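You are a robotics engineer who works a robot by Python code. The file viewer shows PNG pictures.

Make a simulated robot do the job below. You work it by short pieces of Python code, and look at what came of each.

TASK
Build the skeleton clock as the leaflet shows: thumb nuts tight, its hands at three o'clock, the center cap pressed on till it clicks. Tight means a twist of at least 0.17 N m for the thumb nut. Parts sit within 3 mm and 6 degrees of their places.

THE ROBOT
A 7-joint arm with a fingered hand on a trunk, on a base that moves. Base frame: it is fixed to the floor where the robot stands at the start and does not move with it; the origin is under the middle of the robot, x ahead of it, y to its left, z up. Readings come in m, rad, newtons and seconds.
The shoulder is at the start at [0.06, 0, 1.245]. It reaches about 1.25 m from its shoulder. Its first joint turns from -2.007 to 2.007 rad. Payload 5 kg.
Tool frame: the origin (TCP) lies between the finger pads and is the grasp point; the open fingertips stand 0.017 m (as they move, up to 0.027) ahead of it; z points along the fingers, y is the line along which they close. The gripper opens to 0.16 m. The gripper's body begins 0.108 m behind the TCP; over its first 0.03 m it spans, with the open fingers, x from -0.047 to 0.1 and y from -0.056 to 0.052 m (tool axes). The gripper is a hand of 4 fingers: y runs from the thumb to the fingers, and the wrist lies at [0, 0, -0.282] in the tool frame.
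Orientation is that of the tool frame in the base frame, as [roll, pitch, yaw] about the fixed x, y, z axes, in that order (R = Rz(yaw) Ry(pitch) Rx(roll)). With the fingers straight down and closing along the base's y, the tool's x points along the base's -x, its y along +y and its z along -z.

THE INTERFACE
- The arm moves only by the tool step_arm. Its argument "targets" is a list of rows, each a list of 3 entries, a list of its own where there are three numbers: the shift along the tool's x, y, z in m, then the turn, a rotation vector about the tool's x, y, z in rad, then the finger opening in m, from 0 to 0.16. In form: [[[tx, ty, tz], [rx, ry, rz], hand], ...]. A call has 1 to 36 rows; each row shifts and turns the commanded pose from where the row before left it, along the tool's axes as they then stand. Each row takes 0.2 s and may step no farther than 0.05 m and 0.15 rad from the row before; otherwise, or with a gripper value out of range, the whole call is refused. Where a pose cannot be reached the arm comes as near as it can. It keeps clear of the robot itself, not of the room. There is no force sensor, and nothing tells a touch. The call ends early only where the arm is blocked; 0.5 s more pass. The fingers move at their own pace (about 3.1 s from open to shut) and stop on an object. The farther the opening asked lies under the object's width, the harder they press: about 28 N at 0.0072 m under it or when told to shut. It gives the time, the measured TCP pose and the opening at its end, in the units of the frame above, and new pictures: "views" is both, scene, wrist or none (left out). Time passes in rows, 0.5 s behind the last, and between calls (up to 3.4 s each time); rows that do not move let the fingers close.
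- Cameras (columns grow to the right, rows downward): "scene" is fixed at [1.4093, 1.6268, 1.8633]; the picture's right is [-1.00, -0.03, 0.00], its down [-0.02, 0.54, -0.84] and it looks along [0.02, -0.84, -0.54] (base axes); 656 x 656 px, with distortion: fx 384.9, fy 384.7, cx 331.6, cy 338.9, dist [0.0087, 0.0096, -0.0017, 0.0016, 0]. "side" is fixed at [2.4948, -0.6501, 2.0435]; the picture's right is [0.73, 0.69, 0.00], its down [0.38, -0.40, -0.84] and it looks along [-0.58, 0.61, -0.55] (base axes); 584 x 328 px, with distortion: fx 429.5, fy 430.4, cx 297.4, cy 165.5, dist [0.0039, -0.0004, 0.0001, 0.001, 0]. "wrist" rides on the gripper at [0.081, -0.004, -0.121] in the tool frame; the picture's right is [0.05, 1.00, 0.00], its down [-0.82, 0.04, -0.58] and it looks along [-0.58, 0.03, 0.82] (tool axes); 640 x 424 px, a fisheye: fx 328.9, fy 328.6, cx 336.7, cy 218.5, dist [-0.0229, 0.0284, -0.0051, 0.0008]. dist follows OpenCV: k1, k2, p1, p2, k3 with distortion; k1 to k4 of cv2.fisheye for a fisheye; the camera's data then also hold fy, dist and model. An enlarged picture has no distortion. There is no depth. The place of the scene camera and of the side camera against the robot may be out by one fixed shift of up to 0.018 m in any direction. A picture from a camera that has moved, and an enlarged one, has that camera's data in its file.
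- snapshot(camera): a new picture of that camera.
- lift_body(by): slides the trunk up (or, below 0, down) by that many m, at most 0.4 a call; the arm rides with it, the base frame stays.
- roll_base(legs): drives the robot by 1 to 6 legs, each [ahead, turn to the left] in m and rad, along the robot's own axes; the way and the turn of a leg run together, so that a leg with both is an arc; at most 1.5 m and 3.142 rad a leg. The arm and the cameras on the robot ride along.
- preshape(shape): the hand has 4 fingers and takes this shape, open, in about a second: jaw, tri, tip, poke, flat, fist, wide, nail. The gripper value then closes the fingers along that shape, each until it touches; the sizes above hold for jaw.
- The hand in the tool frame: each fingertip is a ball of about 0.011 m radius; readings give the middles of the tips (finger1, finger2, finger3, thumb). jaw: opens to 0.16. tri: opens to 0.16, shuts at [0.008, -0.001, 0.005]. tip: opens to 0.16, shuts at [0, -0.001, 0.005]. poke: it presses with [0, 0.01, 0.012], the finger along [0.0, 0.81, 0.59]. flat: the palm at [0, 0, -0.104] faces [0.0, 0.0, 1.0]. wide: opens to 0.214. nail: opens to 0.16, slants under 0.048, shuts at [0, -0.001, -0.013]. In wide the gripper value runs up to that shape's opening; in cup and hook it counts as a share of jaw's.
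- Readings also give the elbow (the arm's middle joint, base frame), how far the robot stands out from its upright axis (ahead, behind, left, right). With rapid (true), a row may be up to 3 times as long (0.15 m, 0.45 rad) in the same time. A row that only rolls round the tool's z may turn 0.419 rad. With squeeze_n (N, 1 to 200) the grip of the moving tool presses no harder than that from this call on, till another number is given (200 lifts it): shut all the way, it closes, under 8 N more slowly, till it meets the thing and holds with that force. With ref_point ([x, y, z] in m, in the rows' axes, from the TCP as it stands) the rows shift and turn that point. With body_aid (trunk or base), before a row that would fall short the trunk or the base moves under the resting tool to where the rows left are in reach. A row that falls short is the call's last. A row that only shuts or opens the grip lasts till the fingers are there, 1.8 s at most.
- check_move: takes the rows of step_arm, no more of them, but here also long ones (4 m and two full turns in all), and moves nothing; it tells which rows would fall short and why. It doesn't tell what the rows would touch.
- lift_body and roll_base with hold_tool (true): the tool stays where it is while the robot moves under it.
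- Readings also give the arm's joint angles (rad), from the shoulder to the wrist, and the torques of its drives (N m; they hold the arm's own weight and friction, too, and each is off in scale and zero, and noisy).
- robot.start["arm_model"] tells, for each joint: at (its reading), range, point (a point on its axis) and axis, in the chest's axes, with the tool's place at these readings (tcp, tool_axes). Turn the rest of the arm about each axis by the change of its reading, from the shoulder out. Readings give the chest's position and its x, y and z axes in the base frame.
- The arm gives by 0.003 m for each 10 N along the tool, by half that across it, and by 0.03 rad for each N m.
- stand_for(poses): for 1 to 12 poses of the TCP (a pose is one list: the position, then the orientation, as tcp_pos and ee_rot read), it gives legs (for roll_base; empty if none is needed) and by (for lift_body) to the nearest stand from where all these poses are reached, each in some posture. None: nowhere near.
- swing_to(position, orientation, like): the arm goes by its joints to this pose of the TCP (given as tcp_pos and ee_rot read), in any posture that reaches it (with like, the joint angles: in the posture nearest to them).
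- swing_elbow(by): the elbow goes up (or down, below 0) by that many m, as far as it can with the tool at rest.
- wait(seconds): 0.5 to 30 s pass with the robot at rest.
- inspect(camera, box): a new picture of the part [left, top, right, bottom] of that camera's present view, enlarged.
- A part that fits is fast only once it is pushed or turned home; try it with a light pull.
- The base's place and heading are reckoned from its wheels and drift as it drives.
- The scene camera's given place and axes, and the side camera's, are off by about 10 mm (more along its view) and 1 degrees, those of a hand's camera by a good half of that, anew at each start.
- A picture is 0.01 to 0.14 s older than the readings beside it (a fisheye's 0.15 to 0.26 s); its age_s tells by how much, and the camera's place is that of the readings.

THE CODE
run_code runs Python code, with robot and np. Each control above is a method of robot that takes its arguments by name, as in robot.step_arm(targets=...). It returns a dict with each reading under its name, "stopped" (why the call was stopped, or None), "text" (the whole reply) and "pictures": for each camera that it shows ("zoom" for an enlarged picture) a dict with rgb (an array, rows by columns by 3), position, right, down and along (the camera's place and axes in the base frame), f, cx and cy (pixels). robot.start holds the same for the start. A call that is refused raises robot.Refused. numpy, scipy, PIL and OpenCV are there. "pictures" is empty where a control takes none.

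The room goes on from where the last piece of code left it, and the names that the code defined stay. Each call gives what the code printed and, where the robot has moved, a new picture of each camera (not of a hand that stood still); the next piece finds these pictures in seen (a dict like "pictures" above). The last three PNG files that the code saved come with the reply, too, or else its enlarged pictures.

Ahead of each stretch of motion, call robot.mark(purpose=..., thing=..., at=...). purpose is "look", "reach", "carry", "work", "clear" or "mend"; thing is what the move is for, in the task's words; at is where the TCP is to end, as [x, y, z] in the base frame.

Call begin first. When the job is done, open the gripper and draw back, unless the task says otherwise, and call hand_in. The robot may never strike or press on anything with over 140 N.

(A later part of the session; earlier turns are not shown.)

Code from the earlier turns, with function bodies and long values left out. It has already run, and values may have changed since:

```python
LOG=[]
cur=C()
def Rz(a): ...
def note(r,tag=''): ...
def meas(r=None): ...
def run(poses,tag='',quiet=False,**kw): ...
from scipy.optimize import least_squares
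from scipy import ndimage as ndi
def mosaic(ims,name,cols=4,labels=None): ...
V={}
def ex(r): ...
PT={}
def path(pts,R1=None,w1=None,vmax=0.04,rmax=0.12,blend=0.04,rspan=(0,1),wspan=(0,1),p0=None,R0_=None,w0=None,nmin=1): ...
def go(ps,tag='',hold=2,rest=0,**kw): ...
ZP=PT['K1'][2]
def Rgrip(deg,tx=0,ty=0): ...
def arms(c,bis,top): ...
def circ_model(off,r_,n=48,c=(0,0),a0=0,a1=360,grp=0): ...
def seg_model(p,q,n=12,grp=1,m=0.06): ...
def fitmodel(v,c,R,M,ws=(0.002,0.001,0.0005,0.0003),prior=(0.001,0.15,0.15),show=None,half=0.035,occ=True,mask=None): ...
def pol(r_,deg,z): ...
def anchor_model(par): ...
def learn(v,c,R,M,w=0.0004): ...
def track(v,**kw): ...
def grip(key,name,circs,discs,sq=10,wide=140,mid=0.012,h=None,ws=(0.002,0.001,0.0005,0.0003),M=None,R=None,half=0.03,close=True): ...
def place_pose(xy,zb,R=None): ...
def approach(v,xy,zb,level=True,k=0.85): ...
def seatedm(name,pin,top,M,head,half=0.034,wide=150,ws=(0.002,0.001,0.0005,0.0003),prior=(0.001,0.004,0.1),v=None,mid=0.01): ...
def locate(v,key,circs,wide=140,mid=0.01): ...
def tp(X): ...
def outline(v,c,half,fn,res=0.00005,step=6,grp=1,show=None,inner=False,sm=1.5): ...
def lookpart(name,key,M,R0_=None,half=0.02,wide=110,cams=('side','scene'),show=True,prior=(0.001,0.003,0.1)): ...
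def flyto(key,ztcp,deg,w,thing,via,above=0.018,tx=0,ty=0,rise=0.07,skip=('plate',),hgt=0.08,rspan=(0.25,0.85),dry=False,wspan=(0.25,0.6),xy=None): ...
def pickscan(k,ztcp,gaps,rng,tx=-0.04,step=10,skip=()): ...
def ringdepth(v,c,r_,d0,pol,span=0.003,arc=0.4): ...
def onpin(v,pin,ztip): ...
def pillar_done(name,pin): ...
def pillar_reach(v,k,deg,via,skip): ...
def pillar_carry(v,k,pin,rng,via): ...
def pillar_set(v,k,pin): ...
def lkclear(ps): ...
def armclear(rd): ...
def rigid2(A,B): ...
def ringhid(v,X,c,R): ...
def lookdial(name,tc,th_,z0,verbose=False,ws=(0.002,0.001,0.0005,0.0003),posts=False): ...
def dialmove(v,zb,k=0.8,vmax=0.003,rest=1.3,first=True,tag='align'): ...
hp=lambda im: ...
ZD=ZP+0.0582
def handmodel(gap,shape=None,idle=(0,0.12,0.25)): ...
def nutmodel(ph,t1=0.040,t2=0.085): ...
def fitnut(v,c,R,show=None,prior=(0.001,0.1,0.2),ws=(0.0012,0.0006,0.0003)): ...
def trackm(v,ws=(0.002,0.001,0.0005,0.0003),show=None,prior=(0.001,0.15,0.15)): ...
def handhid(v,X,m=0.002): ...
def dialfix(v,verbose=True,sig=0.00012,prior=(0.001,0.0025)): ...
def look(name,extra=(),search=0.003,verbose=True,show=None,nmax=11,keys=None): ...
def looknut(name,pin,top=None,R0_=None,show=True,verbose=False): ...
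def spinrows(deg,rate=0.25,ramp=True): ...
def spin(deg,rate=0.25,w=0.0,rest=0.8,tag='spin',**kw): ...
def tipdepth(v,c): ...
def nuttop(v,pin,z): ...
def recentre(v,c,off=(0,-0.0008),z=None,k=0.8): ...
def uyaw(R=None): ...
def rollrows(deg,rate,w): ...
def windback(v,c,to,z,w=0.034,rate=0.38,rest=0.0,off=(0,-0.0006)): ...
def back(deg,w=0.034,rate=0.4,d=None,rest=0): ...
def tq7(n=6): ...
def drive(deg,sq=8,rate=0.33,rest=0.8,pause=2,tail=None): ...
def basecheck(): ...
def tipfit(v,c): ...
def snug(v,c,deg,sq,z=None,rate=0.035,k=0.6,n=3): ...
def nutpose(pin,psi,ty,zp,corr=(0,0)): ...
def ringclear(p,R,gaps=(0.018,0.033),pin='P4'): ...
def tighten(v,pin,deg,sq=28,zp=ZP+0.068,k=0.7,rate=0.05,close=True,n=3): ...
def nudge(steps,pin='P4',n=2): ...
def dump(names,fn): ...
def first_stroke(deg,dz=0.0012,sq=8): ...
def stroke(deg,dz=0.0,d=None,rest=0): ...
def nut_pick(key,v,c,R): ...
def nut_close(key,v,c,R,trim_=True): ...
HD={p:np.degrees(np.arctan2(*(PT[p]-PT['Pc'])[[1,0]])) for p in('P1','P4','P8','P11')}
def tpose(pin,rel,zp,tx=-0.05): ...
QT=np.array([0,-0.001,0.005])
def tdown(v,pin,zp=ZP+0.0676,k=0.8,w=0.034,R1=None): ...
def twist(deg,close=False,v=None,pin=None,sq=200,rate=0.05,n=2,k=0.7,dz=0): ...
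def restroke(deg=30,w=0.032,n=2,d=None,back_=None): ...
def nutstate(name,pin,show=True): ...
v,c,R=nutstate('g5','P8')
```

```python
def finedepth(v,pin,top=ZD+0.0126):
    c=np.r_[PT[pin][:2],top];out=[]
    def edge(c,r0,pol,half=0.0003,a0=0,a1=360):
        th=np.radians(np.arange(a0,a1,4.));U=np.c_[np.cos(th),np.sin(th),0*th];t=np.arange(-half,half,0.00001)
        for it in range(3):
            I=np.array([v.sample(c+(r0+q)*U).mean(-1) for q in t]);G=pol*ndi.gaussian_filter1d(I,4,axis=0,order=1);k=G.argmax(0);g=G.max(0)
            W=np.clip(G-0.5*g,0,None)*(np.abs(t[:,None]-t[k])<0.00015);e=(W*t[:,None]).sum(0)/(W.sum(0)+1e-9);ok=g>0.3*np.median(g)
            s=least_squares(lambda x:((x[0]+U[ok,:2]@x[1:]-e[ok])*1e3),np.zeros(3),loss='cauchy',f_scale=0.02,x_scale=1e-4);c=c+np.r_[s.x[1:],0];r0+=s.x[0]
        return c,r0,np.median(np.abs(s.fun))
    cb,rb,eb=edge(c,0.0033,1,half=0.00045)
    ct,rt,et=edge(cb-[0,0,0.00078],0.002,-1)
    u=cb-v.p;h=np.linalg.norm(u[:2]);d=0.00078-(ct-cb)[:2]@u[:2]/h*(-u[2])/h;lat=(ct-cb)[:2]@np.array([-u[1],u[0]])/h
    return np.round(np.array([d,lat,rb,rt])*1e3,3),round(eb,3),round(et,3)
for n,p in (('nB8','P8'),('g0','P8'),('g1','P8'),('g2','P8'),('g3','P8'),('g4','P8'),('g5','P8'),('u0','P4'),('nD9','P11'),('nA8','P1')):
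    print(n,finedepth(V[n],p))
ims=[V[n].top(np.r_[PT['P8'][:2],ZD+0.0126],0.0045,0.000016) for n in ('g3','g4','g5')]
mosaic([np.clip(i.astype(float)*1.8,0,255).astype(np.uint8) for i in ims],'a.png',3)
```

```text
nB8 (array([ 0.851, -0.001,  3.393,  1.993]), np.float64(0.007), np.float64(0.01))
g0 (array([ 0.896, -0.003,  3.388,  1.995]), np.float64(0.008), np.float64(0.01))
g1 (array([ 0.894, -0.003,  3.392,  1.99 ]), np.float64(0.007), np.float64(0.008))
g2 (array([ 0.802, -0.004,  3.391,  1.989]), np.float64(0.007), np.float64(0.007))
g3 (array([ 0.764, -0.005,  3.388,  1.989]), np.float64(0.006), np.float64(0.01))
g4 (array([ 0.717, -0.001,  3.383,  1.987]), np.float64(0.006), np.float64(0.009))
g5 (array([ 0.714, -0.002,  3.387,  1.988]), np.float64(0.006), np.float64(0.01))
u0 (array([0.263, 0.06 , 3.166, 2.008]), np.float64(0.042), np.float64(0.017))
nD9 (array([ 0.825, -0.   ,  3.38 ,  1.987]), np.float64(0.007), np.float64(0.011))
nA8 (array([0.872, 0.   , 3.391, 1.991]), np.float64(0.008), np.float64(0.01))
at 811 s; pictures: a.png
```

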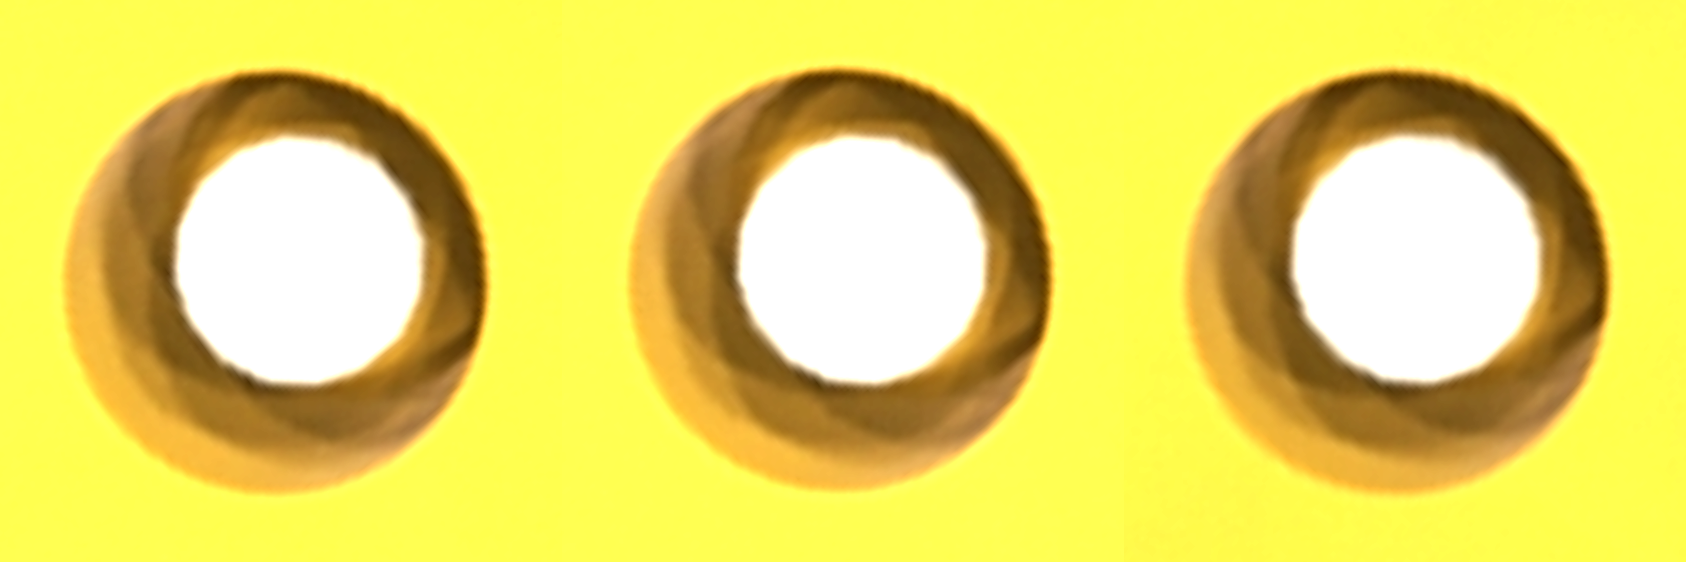

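```python
for i,(t,r) in list(enumerate(LOG))[-22:]:
    print(i,t,r['time_s'],'j',r['joint angles'][4:],'rot',r['ee_rot'],'tq',r['joint torques'],'w',r['width'])
print(tq7(3))
```

```text
415 up 775.1 j [0.375, 0.923, 2.293] rot [3.094, 0.0, -0.464] tq [-0.92, -44.79, -9.7, -11.9, -0.01, 0.37, 0.16] w 0.0484
416 preshape 776.0 j [0.377, 0.923, 2.295] rot [3.095, 0.004, -0.466] tq [-0.18, -44.81, -10.35, -11.88, -0.07, 0.32, 0.09] w 0.16
417 pinch open 781.5 j [0.386, 0.895, 2.29] rot [3.095, 0.004, -0.466] tq [-0.24, -45.27, -10.69, -11.33, -0.2, 0.26, 0.12] w 0.0359
418 wait 782.5 j [0.386, 0.895, 2.29] rot [3.095, 0.004, -0.466] tq [-0.02, -45.24, -10.5, -11.72, -0.12, 0.32, 0.08] w 0.0359
419 down 783.7 j [0.394, 0.876, 2.288] rot [3.095, 0.004, -0.466] tq [-0.25, -45.94, -10.49, -11.69, -0.07, 0.27, 0.13] w 0.0345
420 wait 784.7 j [0.394, 0.876, 2.288] rot [3.095, 0.004, -0.466] tq [-0.29, -45.87, -10.54, -11.3, -0.06, 0.31, 0.09] w 0.0345
421 wait 785.2 j [0.394, 0.876, 2.288] rot [3.095, 0.004, -0.466] tq [-0.12, -45.83, -10.45, -11.48, -0.13, 0.34, 0.09] w 0.0345
422 wait 785.7 j [0.394, 0.876, 2.288] rot [3.095, 0.004, -0.466] tq [-0.14, -45.7, -10.63, -11.37, -0.18, 0.31, 0.09] w 0.0345
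423 tighten 789.8 j [0.456, 0.894, 2.485] rot [3.095, 0.002, -0.704] tq [0.63, -49.02, -15.04, -13.39, -0.47, 0.04, 0.12] w 0.0203
424 wait 790.3 j [0.456, 0.894, 2.487] rot [3.095, 0.002, -0.706] tq [1.33, -49.62, -14.79, -13.17, -0.57, -0.02, 0.16] w 0.0203
425 wait 790.8 j [0.456, 0.894, 2.487] rot [3.095, 0.002, -0.706] tq [1.28, -49.37, -15.17, -13.0, -0.62, -0.05, 0.14] w 0.0203
426 tighten 793.2 j [0.524, 0.916, 2.702] rot [3.094, 0.003, -0.966] tq [1.22, -49.92, -15.55, -11.71, -0.61, 0.57, 0.16] w 0.0203
427 wait 793.7 j [0.524, 0.916, 2.702] rot [3.094, 0.003, -0.966] tq [1.23, -49.5, -15.84, -11.7, -0.66, 0.63, 0.18] w 0.0203
428 wait 794.2 j [0.524, 0.916, 2.702] rot [3.094, 0.003, -0.966] tq [1.12, -49.53, -15.8, -11.67, -0.69, 0.64, 0.17] w 0.0203
429 regrip 797.3 j [0.391, 0.873, 2.274] rot [3.095, 0.001, -0.449] tq [-0.02, -46.05, -10.61, -11.02, -0.05, 0.28, 0.1] w 0.0313
430 tighten 802.5 j [0.522, 0.922, 2.698] rot [3.094, -0.001, -0.961] tq [0.26, -48.62, -13.94, -13.23, 0.24, 0.04, 0.27] w 0.0199
431 wait 803.0 j [0.522, 0.922, 2.698] rot [3.094, -0.001, -0.961] tq [0.39, -49.11, -14.44, -13.43, 0.14, -0.08, 0.29] w 0.0199
432 wait 803.5 j [0.522, 0.922, 2.7] rot [3.094, -0.001, -0.961] tq [0.3, -49.4, -14.84, -13.51, 0.08, -0.11, 0.29] w 0.0195
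433 regrip 806.0 j [0.428, 0.892, 2.389] rot [3.091, -0.003, -0.588] tq [0.03, -46.13, -11.71, -11.3, -0.14, 0.39, 0.1] w 0.0346
434 tighten 810.0 j [0.49, 0.911, 2.585] rot [3.093, 0.003, -0.826] tq [-1.0, -47.35, -11.49, -11.71, 0.44, 0.27, 0.06] w 0.0199
435 wait 810.5 j [0.49, 0.913, 2.585] rot [3.093, 0.003, -0.826] tq [-0.77, -47.68, -11.13, -11.92, 0.46, 0.33, 0.2] w 0.0199
436 wait 811.0 j [0.49, 0.913, 2.585] rot [3.093, 0.003, -0.826] tq [-1.09, -47.38, -11.01, -12.27, 0.55, 0.37, 0.22] w 0.0199
(array([ -1.257, -47.493, -10.907, -12.347,   0.587,   0.377,   0.243]), np.float64(0.026))
at 812 s; pictures: scene, wrist, side
```

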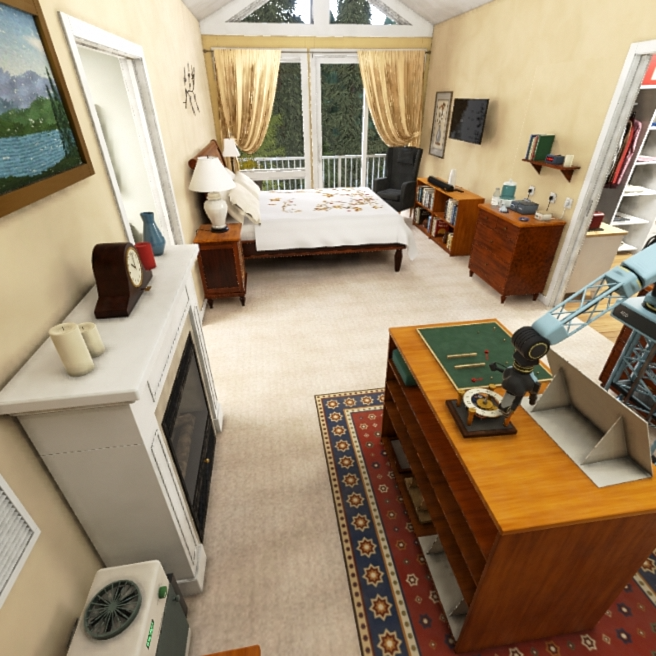

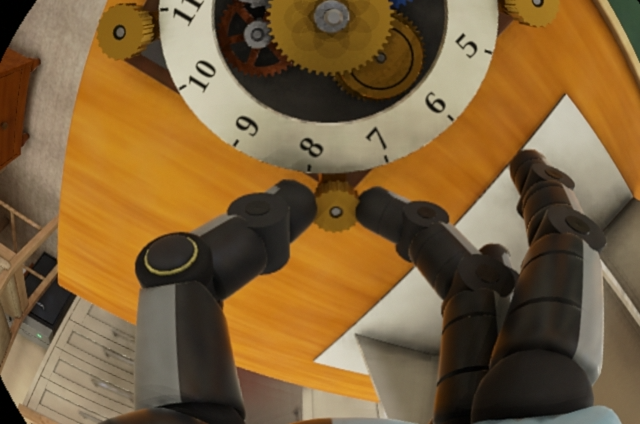

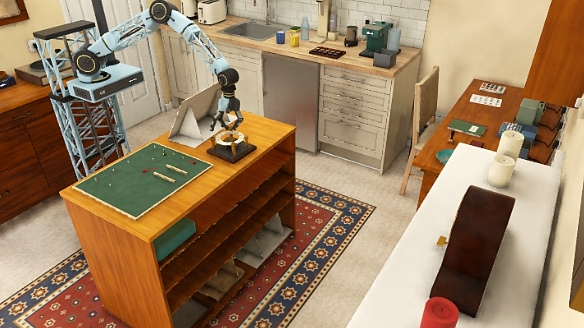

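```python
def load(step=0.005,n=4,stop=0.45):
    out=[]
    for i in range(n):
        r=note(robot.step_arm(targets=[[[0,0,0],[0,0,step/2],0.0]]*2),'load');cur.R=cur.R@ex([0,0,step])
        r2=note(robot.wait(seconds=0.5),'wait');out.append((r['joint torques'][6],r2['joint torques'][6],r2['joint angles'][6]))
        if r2['joint torques'][6]>stop: break
    print('  load',out,r2['joint torques']);return out
o=load(0.005,3)
v,c,R=nutstate('g6','P8',show=False)
```

```text
load [(0.23, 0.25, 2.587), (0.27, 0.25, 2.59), (0.25, 0.23, 2.595)] [-0.17, -49.2, -13.12, -12.25, 0.06, 0.52, 0.23]
  dial fix 221/425 change [ 0.01  0.07  0.1   0.18  0.53 -0.56] sd [0.04 0.06 0.13] points {'TPc': 0.5, 'P11': 0.1, 'P8': 1.3, 'Bcopper': 0.3, 'TPk': 0.7, 'Pc': 0.4} true-cmd [ 0.5  -0.34  1.39]
  nut: off axis [-0.08  0.16] over seat 0.47 tilt [-1.  0.] knurl 8.13 ['36/36', '47/50'] in tool [-1.12 -0.77  2.65] tcp over plate 73.36 yaw -228.1
  tip depth 0.72 (np.float64(0.708), np.float64(1.991), np.float64(1.0))
at 817 s; pictures: scene, wrist, side, 2898_zoom.png, 2899_zoom.png, 2900_zoom.png
```

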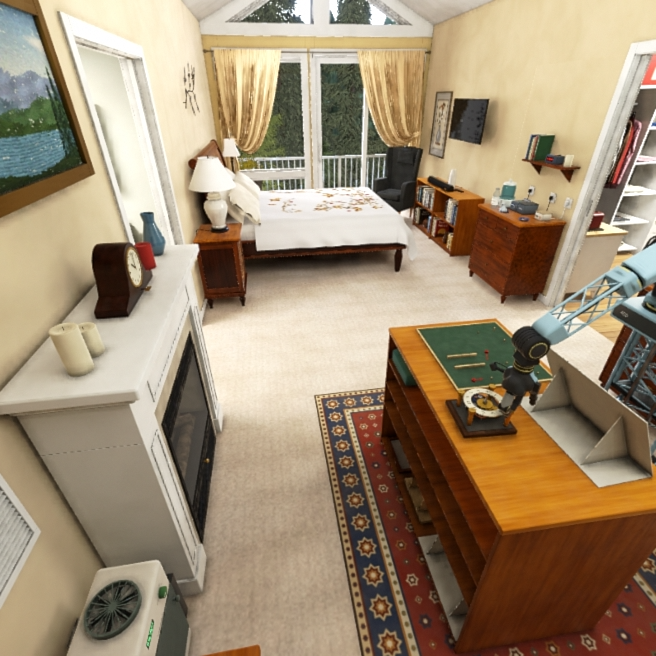

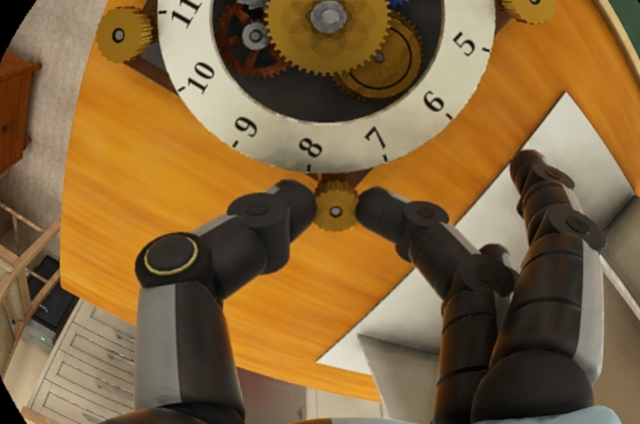

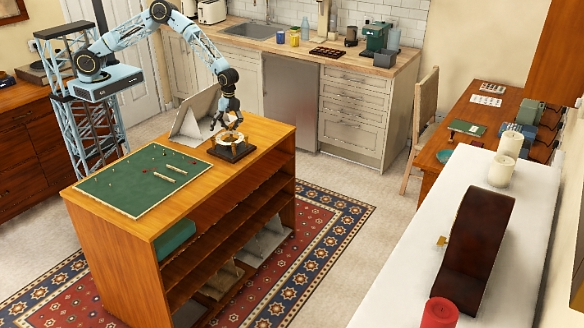

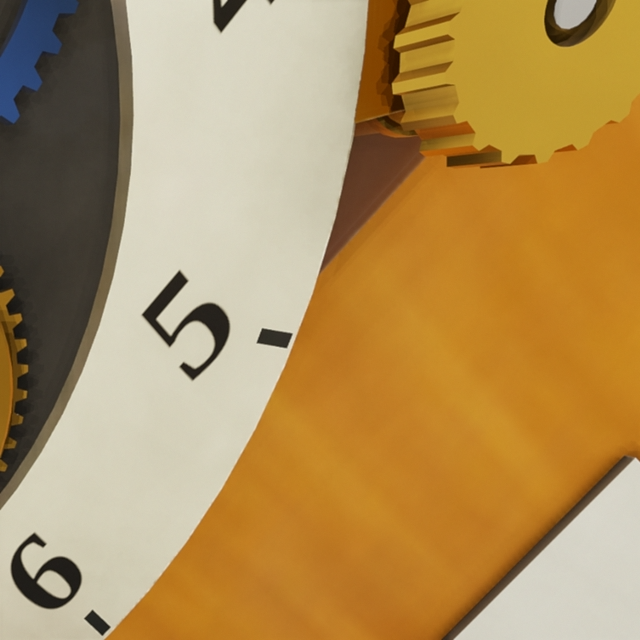

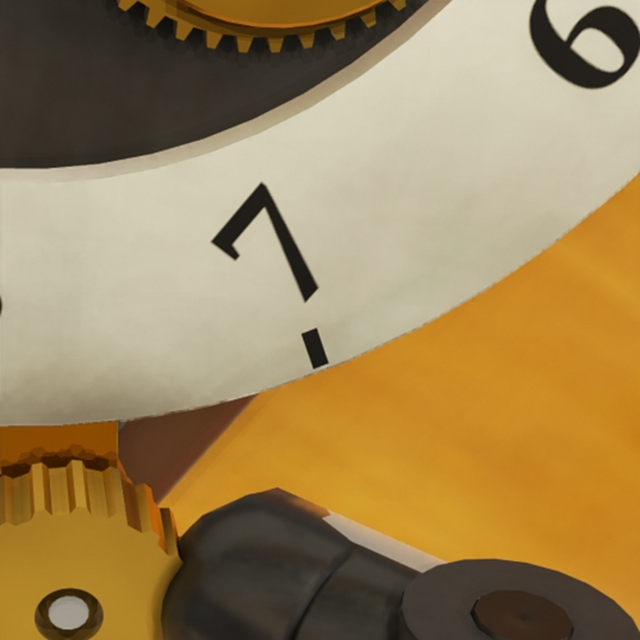

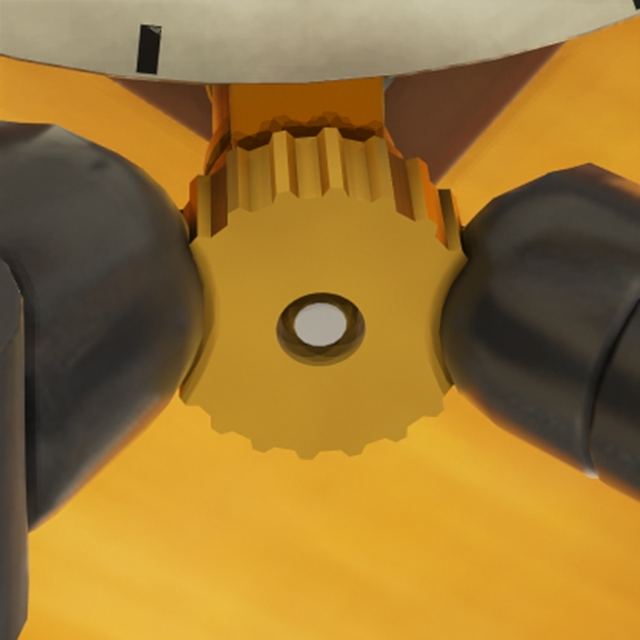

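```python
AM=robot.start['arm_model']
def fk(r):
    q=np.array(r['joint angles'])-np.array(AM['at']);Rr=np.eye(3);t=np.zeros(3);P_=[];A_=[]
    for i in range(7):
        p=Rr@np.array(AM['point'][i])+t;a=Rr@np.array(AM['axis'][i]);P_.append(p);A_.append(a);Q=ex(a*q[i]);Rr=Q@Rr;t=Q@(t-p)+p
    tcp=Rr@np.array(AM['tcp'])+t;C=np.array(r['chest axes']).T;o=np.array(r['chest position'])
    return np.array(P_)@C.T+o,np.array(A_)@C.T,C@tcp+o
def jac(r):
    P_,A_,tcp=fk(r);return np.c_[np.cross(A_,tcp-P_),A_]
SIG=np.array([0.25,0.35,0.35,0.3,0.08,0.06,0.015])
def wrench(r,dtau,mom=False):
    J=jac(r);R_=meas(r)[1];J=np.c_[J[:,:3]@R_,J[:,3:]@R_];J=J if mom else J[:,[0,1,2,5]]
    x=np.linalg.lstsq(J/SIG[:,None],dtau/SIG,rcond=None)[0];return np.round(x,2),np.round(dtau-J@x,2)
tq=lambda i:np.array(LOG[i][1]['joint torques'])
print(fk(cur.last)[2],cur.last['tcp_pos'])
print('force the hand exerts (tool x,y,z), twist')
for i,j in ((424,422),(425,422),(428,433),(431,433),(432,433),(436,433),(len(LOG)-1,433),(317,315),(319,315),(322,315),(328,315)):
    print(i,LOG[i][0],wrench(LOG[i][1],tq(i)-tq(j)))
fr=[(r['joint angles'][2],r['joint torques'][2],r['joint torques'][1]) for t,r in LOG[412:] if r['width']>0.03];print(fr)
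```

```text
[0.8425 0.61   0.9328] [0.8357, 0.6089, 0.9395]
force the hand exerts (tool x,y,z), twist
424 wait (array([ 2.54,  0.41, -5.63,  0.07]), array([-0.49,  0.28, -1.43,  0.07,  0.06,  0.  , -0.  ]))
425 wait (array([ 2.72,  0.44, -5.34,  0.05]), array([-0.66,  0.31, -1.74,  0.15,  0.06, -0.  , -0.  ]))
428 wait (array([ 2.08,  1.98, -5.74,  0.07]), array([-0.72,  0.23, -1.55,  0.28,  0.02, -0.01,  0.  ]))
431 wait (array([ 0.68, -1.66, -3.94,  0.19]), array([-0.21,  0.38, -1.4 , -0.03,  0.14,  0.02, -0.  ]))
432 wait (array([ 0.83, -1.67, -4.36,  0.19]), array([-0.41,  0.4 , -1.62,  0.03,  0.11,  0.02, -0.  ]))
436 wait (array([-1.72, -1.23, -1.18,  0.12]), array([ 0.28,  0.01, -0.28,  0.08,  0.14,  0.02, -0.  ]))
445 wait (array([-0.31,  0.32, -4.21,  0.13]), array([-0.12,  0.01, -0.75,  0.27,  0.1 , -0.  , -0.  ]))
317 wait (array([2.78, 6.63, 0.04, 0.12]), array([-1.21,  1.1 , -3.56, -1.43,  0.14,  0.13, -0.  ]))
319 wait (array([ 2.96,  6.73, -0.11,  0.1 ]), array([-1.1 ,  0.95, -3.26, -1.16,  0.15,  0.11, -0.  ]))
322 wait (array([ 4.47,  6.39, -0.02,  0.11]), array([-1.  ,  1.15, -3.44, -1.4 ,  0.21,  0.13, -0.01]))
328 wait (array([0.61, 5.55, 0.24, 0.02]), array([-1.67,  0.9 , -4.1 , -0.7 ,  0.11,  0.07, -0.  ]))
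[(-0.532, -13.08, -45.13), (-0.532, -13.0, -44.81), (-0.405, -9.7, -44.79), (-0.405, -10.35, -44.81), (-0.398, -10.69, -45.27), (-0.398, -10.5, -45.24), (-0.389, -10.49, -45.94), (-0.389, -10.54, -45.87), (-0.389, -10.45, -45.83), (-0.389, -10.63, -45.7), (-0.393, -10.61, -46.05), (-0.424, -11.71, -46.13)]
at 817 s; pictures: none, as the robot has not moved
```

```python
last=None
for i,(t,r) in enumerate(LOG):
    if r['shape'] in('tip','nail') and (t in('close','lift','carry','open','tighten','regrip','load','down') or i>418):
        f=np.array(r['fingertips'])*1e3;s=(t,r['shape'],r['width'],tuple(f[0,1:]),tuple(f[2,1:]))
        if (i<130 and t in('close','carry','open')) or i>418 or (i>=130 and t=='carry'):
            print(i,t,r['shape'],r['width'],f[0,1:],f[2,1:],'f2',f[1,1:],'th',f[3,1:])
```

```text
8 close nail 0.0375 [118.9  -9.9] [114.   -6.6] f2 [ 27.3 -12.4] th [-34.  -13.7]
13 close tip 0.0416 [103.7   0.6] [103.7   0.2] f2 [29.7  6.4] th [-34.4   4.2]
17 carry tip 0.0414 [93.8  4.9] [97.  3.] f2 [29.7  6.4] th [-34.4   4.2]
18 carry tip 0.0414 [93.8  4.9] [97.  3.] f2 [29.7  6.4] th [-34.4   4.2]
25 open tip 0.0563 [125.1 -16. ] [123.8 -14.4] f2 [38.7  6.9] th [-40.4   4.5]
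28 close tip 0.009 [103.3   1.5] [103.3   1.4] f2 [14.8  6.5] th [-17.8   4. ]
29 carry tip 0.009 [96.1  4.9] [94.  5.] f2 [14.8  6.5] th [-17.8   4. ]
44 open tip 0.0245 [123.6 -15.5] [123.6 -15.2] f2 [21.3  7.8] th [-24.3   3.1]
52 close tip 0.0098 [107.   -1.6] [104.4  -0.5] f2 [11.7  5.8] th [-17.2   2.7]
55 open tip 0.0476 [124.7 -15.7] [122.3 -13.1] f2 [35.1  5.4] th [-37.4   4.3]
59 close tip 0.0405 [114.6  -6. ] [110.7  -3.1] f2 [29.6  6.2] th [-33.3   3.4]
63 carry tip 0.0391 [98.8  4.1] [103.4   1.7] f2 [29.6  6.2] th [-31.9   4.2]
71 open tip 0.0497 [114.8  -5.7] [117.3  -7.9] f2 [36.1  7.1] th [-38.1   3.5]
79 close tip 0.0276 [114.7  -6.9] [107.4  -0.8] f2 [24.2  6. ] th [-27.3   4.2]
83 carry tip 0.027 [95.2  4.5] [103.5   1.7] f2 [24.3  7.4] th [-27.3   4.2]
93 open tip 0.0386 [121.6 -12.3] [114.4  -5.3] f2 [30.1  5.2] th [-31.4   4. ]
101 close tip 0.01 [110.   -2.8] [112.8  -4.6] f2 [15.3  5.6] th [-18.4   3.2]
105 carry tip 0.0101 [108.7  -2.7] [109.5  -2.8] f2 [15.   5.4] th [-18.4   3.2]
113 open tip 0.0218 [120.2 -11. ] [123.8 -15.3] f2 [21.9  5.8] th [-24.6   4.7]
121 close tip 0.0451 [115.4  -6.5] [115.3  -7.3] f2 [32.3  6. ] th [-36.9   4. ]
125 carry tip 0.0451 [93.6  3.8] [93.4  4.4] f2 [32.3  6. ] th [-36.9   4. ]
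150 carry nail 0.0078 [105.3  -0.2] [100.5   1.9] f2 [ 13. -12.] th [-18.9 -13. ]
168 carry nail 0.0089 [101.3   1.4] [101.2   1.9] f2 [ 12.4 -12.4] th [-18.2 -14.1]
186 carry nail 0.0094 [94.7  5. ] [106.6  -0.3] f2 [ 13.6 -12. ] th [-20.8 -13.5]
200 carry nail 0.0087 [94.9  3.7] [95.2  5.1] f2 [ 13.1 -11.3] th [-18.8 -13.5]
216 carry nail 0.01 [93.6  4.3] [94.7  4.2] f2 [ 12.2 -12.4] th [-20.  -13.9]
230 carry nail 0.0092 [94.3  3.6] [95.9  4.2] f2 [ 12.7 -11.9] th [-20.2 -14.6]
419 down tip 0.0345 [123.6 -13.8] [123.2 -12.6] f2 [28.1  6.3] th [-30.3   4. ]
420 wait tip 0.0345 [123.6 -13.8] [123.2 -12.6] f2 [28.1  6.3] th [-30.3   4. ]
421 wait tip 0.0345 [123.6 -13.8] [123.2 -12.6] f2 [28.1  6.3] th [-30.3   4. ]
422 wait tip 0.0345 [123.6 -13.8] [123.2 -12.6] f2 [28.1  6.3] th [-30.3   4. ]
423 tighten tip 0.0203 [102.8   2. ] [103.5   2.3] f2 [18.7  6.6] th [-23.2   3.8]
424 wait tip 0.0203 [102.8   2. ] [103.5   2.3] f2 [18.7  6.6] th [-23.2   3.8]
425 wait tip 0.0203 [102.8   2. ] [103.5   2.3] f2 [18.7  6.6] th [-23.2   3.8]
426 tighten tip 0.0203 [102.8   2. ] [103.5   2.3] f2 [18.1  6.6] th [-22.9   2.9]
427 wait tip 0.0203 [102.8   2. ] [103.5   2.3] f2 [18.1  6.6] th [-22.9   2.9]
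428 wait tip 0.0203 [102.8   2. ] [103.5   2.3] f2 [18.1  6.6] th [-22.9   2.9]
429 regrip tip 0.0313 [123.9 -15.1] [124.3 -15.5] f2 [25.7  5.5] th [-28.9   4.2]
430 tighten tip 0.0199 [95.4  5.6] [94.7  3.6] f2 [19.4  6. ] th [-22.1   2.9]
431 wait tip 0.0199 [95.4  5.6] [94.7  3.6] f2 [19.4  6. ] th [-22.1   2.9]
432 wait tip 0.0195 [95.4  5.6] [94.7  3.6] f2 [19.4  6. ] th [-22.1   2.9]
433 regrip tip 0.0346 [125.  -15.4] [124.1 -14.6] f2 [27.3  5.9] th [-28.8   4.8]
434 tighten tip 0.0199 [93.6  4.1] [94.6  4.5] f2 [19.   6.9] th [-21.9   2.5]
435 wait tip 0.0199 [93.6  4.1] [94.6  4.5] f2 [19.   6.9] th [-21.9   2.5]
436 wait tip 0.0199 [93.6  4.1] [94.6  4.5] f2 [19.   6.9] th [-21.9   2.5]
437 wait tip 0.0199 [93.6  4.1] [94.6  4.5] f2 [19.   6.9] th [-21.9   2.5]
438 wait tip 0.0199 [93.6  4.1] [94.6  4.5] f2 [19.   6.9] th [-21.9   2.5]
439 wait tip 0.0199 [93.6  4.1] [94.6  4.5] f2 [19.   6.9] th [-21.9   2.5]
440 load tip 0.0199 [93.6  4.1] [94.6  4.5] f2 [19.   6.9] th [-21.9   2.5]
441 wait tip 0.0199 [93.6  4.1] [94.6  4.5] f2 [19.   6.9] th [-21.9   2.5]
442 load tip 0.0199 [93.6  4.1] [94.6  4.5] f2 [19.   6.9] th [-21.9   2.5]
443 wait tip 0.0199 [93.6  4.1] [94.6  4.5] f2 [19.   6.9] th [-21.9   2.5]
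444 load tip 0.0199 [93.6  4.1] [94.6  4.5] f2 [19.   6.9] th [-21.9   2.5]
445 wait tip 0.0199 [93.6  4.1] [94.6  4.5] f2 [19.   6.9] th [-21.9   2.5]
at 817 s; pictures: none, as the robot has not moved
```

```python
def avgq(n=2):
    T=np.array([note(robot.wait(seconds=0.5),'wait')['joint torques'] for i in range(n)]);return T.mean(0)
base=(tq(433)*2+tq(429)*0+tq(433)*0)/2;base[6]=0.095
z0=cur.last['tcp_pos'][2]
for k_ in range(3):
    r=go([(cur.p-[0,0,0.0015],cur.R,0.0),(cur.p-[0,0,0.003 if k_<2 else 0.002],cur.R,0.0)],'press',hold=0)
    r2=note(robot.wait(seconds=0.5),'wait')
    v,c,R=looknut('g7%d'%k_,'P8',top=ZD+0.0125,show=False);d=v.tR.T@(c-v.tp)
    print('   cmd z',round((cur.p[2]-ZP)*1e3,1),'wrench',wrench(r,np.array(r['joint torques'])-base)[0],wrench(r2,np.array(r2['joint torques'])-base)[0],r2['fingertips'][1],r2['fingertips'][3])
    if d[2]<-0.0003: break
mosaic([v.virt(c,0.03,620)],'a.png')
```

```text
t 817.4 tcp [0.8353 0.6082 0.9393] err mm [ 0.9 -0.1  3.6] rot err mrad [-4.1 -4.7  7.9] w 0.0199 tq [0.76, -43.51, -12.17, -10.29, -0.05, 0.31, 0.19]
  dial fix 191/425 change [ 0.01  0.07  0.1   0.17  0.5  -0.55] sd [0.04 0.06 0.13] points {'TPc': 0.6, 'Pc': 0.4, 'P11': 0.3, 'P8': 1.2, 'Bcopper': 0.2, 'TPk': 0.5} true-cmd [ 0.67 -0.48  3.53]
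  nut: off axis [-0.08  0.15] over seat 0.47 tilt [-2. -0.] knurl 8.14 ['36/36', '49/52'] in tool [-1.32 -0.68  1.8 ] tcp over plate 72.5 yaw -228.1
   cmd z 69.0 wrench [ 0.59 -0.05  3.21  0.1 ] [0.81 0.23 2.94 0.18] [-0.0002, 0.019, 0.0069] [0.0001, -0.0219, 0.0025]
t 818.5 tcp [0.8353 0.6079 0.9371] err mm [ 0.9 -0.4  4.4] rot err mrad [-4.1 -4.7  7.9] w 0.02 tq [-0.2, -40.94, -10.62, -7.87, 0.03, 0.6, 0.22]
  dial fix 226/425 change [ 0.01  0.07  0.09  0.21  0.47 -0.57] sd [0.04 0.06 0.13] points {'TPc': 0.5, 'Pc': 0.6, 'P11': 0.1, 'P8': 1.2, 'Bcopper': 0.4, 'TPk': 0.8} true-cmd [ 0.52 -0.43  6.09]
  nut: off axis [-0.05  0.15] over seat 0.48 tilt [-0.  0.] knurl 8.13 ['36/36', '50/53'] in tool [-1.17 -0.75  1.34] tcp over plate 72.05 yaw -228.1
   cmd z 66.0 wrench [-0.57  0.7   7.    0.13] [-0.39  0.92  6.85  0.16] [-0.0002, 0.019, 0.0069] [0.0001, -0.0219, 0.0025]
t 819.6 tcp [0.8347 0.6084 0.9376] err mm [0.3 0.1 6.9] rot err mrad [-1.2 -3.5  5.9] w 0.0205 tq [-0.44, -37.78, -9.03, -8.49, 0.38, 0.14, 0.27]
  dial fix 288/425 change [ 0.01  0.07  0.1   0.19  0.55 -0.58] sd [0.04 0.05 0.13] points {'Pc': 0.4, 'P11': 0.3, 'P8': 1.3, 'Bcopper': 0.4, 'TPk': 0.8, 'TPc': 0.4} true-cmd [ 0.8  -0.27  7.31]
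  nut: off axis [-0.02  0.12] over seat 0.59 tilt [-2.  1.] knurl 8.08 ['36/36', '50/55'] in tool [-1.19 -0.41  0.47] tcp over plate 71.28 yaw -228.1
   cmd z 64.0 wrench [-0.89 -1.61 11.45  0.18] [-0.93 -1.64 11.53  0.18] [-0.0002, 0.019, 0.0069] [0.0001, -0.0219, 0.0025]
at 820 s; pictures: scene, wrist, side, a.png
```

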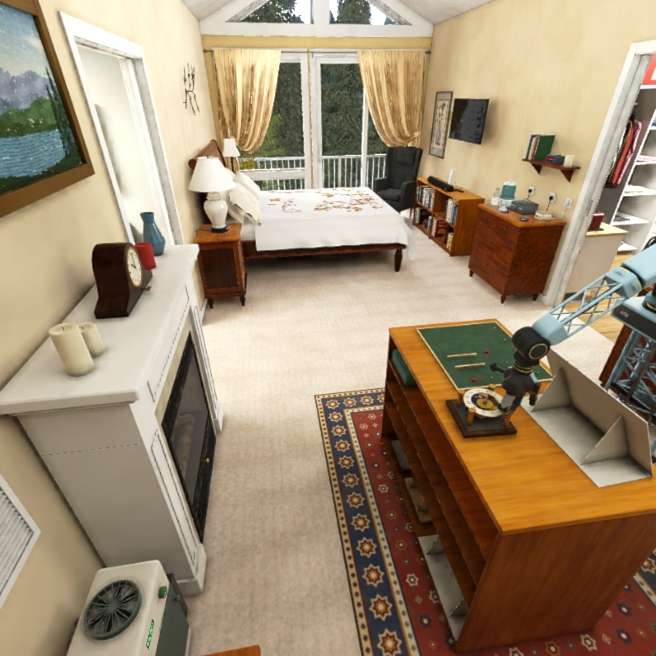

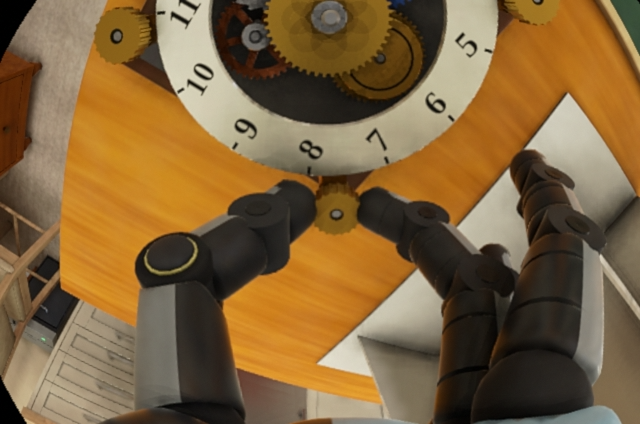

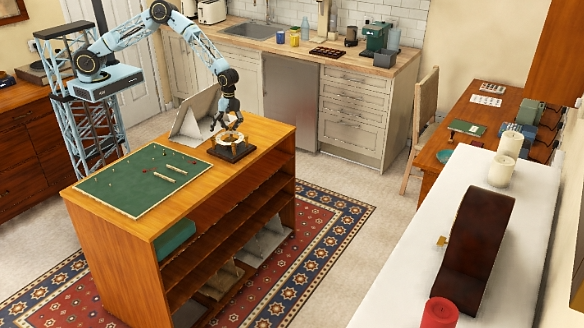

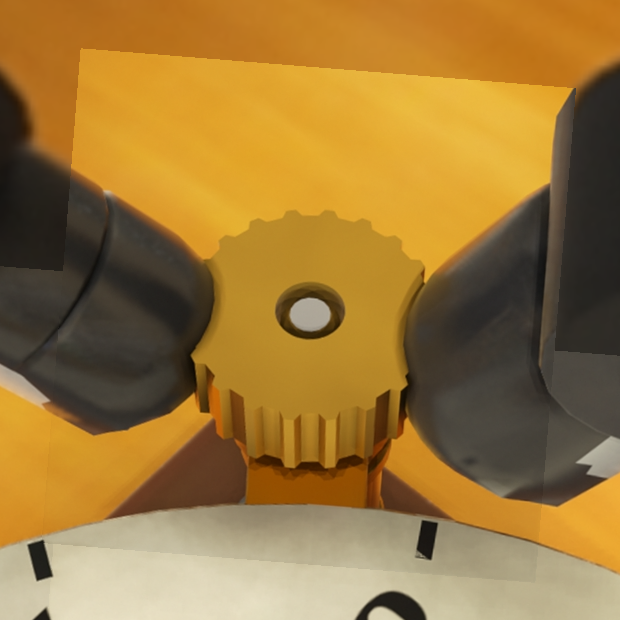

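```python
o=load(0.006,4,stop=0.40)
print(wrench(cur.last,np.array(cur.last['joint torques'])-base)[0],cur.last['width'],cur.last['fingertips'])
v,c,R=nutstate('g8','P8')
```

```text
load [(0.23, 0.24, 2.595), (0.23, 0.26, 2.604), (0.27, 0.23, 2.609), (0.28, 0.26, 2.609)] [0.51, -37.46, -10.13, -7.51, -0.06, 0.16, 0.26]
[ 0.51 -0.55 11.66  0.17] 0.0202 [[0.0303, 0.0936, 0.0041], [-0.0002, 0.019, 0.0069], [-0.0302, 0.0946, 0.0045], [0.0001, -0.0219, 0.0025]]
  dial fix 199/430 change [ 0.01  0.06  0.09  0.24  0.42 -0.47] sd [0.04 0.06 0.13] points {'TPc': 0.4, 'Pc': 0.4, 'P11': 0.3, 'P8': 1.0, 'Bcopper': 0.4, 'TPk': 0.8} true-cmd [ 0.88 -0.39  6.98]
  nut: off axis [-0.02  0.09] over seat 0.56 tilt [-2.  1.] knurl 8.03 ['36/36', '51/55'] in tool [-1.32 -0.37  0.17] tcp over plate 70.95 yaw -229.1
  tip depth 0.72 (np.float64(0.707), np.float64(1.991), np.float64(1.0))
at 824 s; pictures: scene, wrist, side, a.png
```

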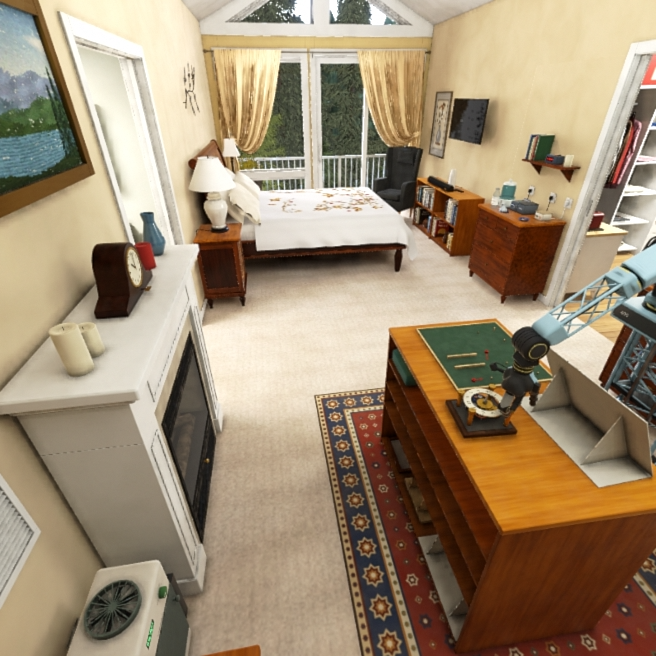

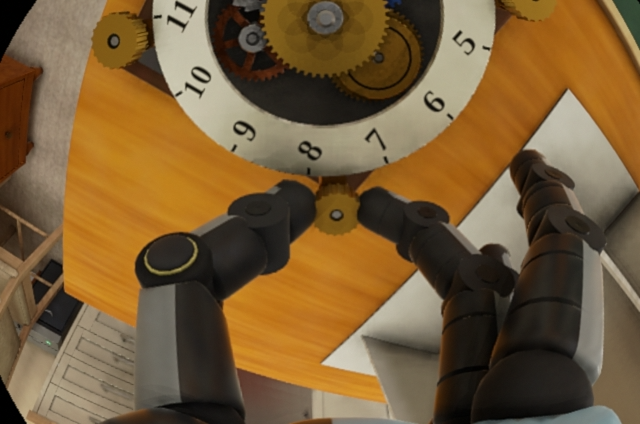

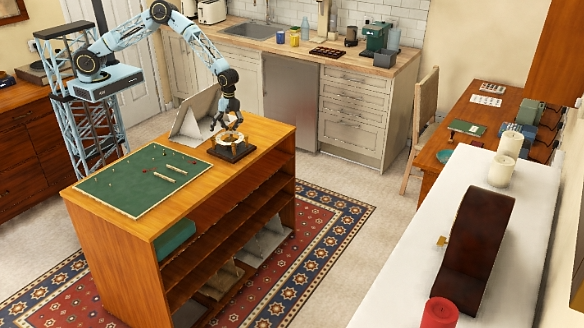

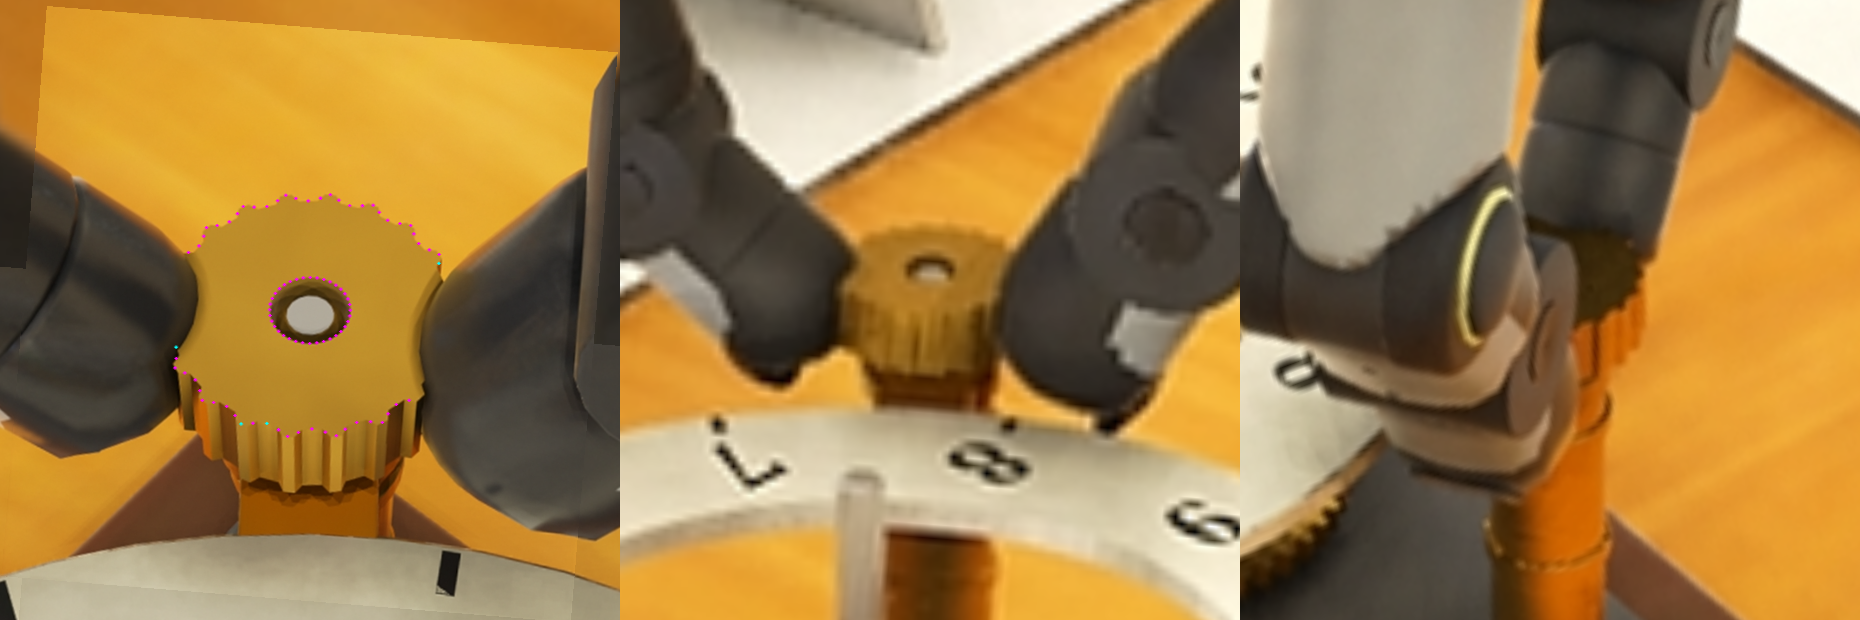

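```python
tq_loaded=np.array(cur.last['joint torques'])
A=cur.p+cur.R@QT;R_=cur.R.copy();A0=A.copy();A0[2]+=0.0068
ps=[((A+A0)/2-R_@QT,R_,0.0),(A0-R_@QT,R_,0.0),(A0-R_@QT,R_,0.029)]
Rn=Rgrip(HD['P8']+14,-0.03,0);A1=np.r_[A[:2]-[0.0005,-0.0002],ZP+0.0835]
ps+=path([A1-Rn@QT],Rn,0.029,p0=A0-R_@QT,R0_=R_,w0=0.029,vmax=0.006,rmax=0.1)
ps+=[(ps[-1][0],Rn,0.011)]
r=go(ps,'to the rim',hold=0,rest=1.0);print(r['fingertips'])
v,c,R=nutstate('g9','P8');print(finedepth(v,'P8'))
```

```text
t 829.7 tcp [0.8353 0.6087 0.9556] err mm [1.3 0.5 0.3] rot err mrad [-1.7  4.3  3.7] w 0.0101 tq [-0.28, -45.36, -10.69, -11.53, -0.14, 0.31, 0.07]
[[0.0303, 0.1243, -0.0154], [0.0008, 0.0157, 0.0055], [-0.0306, 0.1185, -0.0092], [0.0004, -0.0179, 0.0042]]
  dial fix 342/442 change [ 0.03  0.06  0.11  0.22  0.21 -0.35] sd [0.06 0.05 0.13] points {'TPc': 0.1, 'Pc': 0.2, 'P8': 1.3, 'Bcopper': 0.4, 'TPk': 0.6, 'P4': 0.5} true-cmd [0.59 0.3  0.2 ]
  nut: off axis [-0.3   0.25] over seat 0.17 tilt [ 2. -3.] knurl 8.7 ['36/36', '36/38'] in tool [-0.56 -1.15 18.33] tcp over plate 88.73 yaw -208.3
  tip depth 0.88 (np.float64(0.867), np.float64(1.997), np.float64(1.0))
(array([ 0.863, -0.005,  3.384,  1.991]), np.float64(0.008), np.float64(0.011))
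at 830 s; pictures: scene, wrist, side, a.png
```

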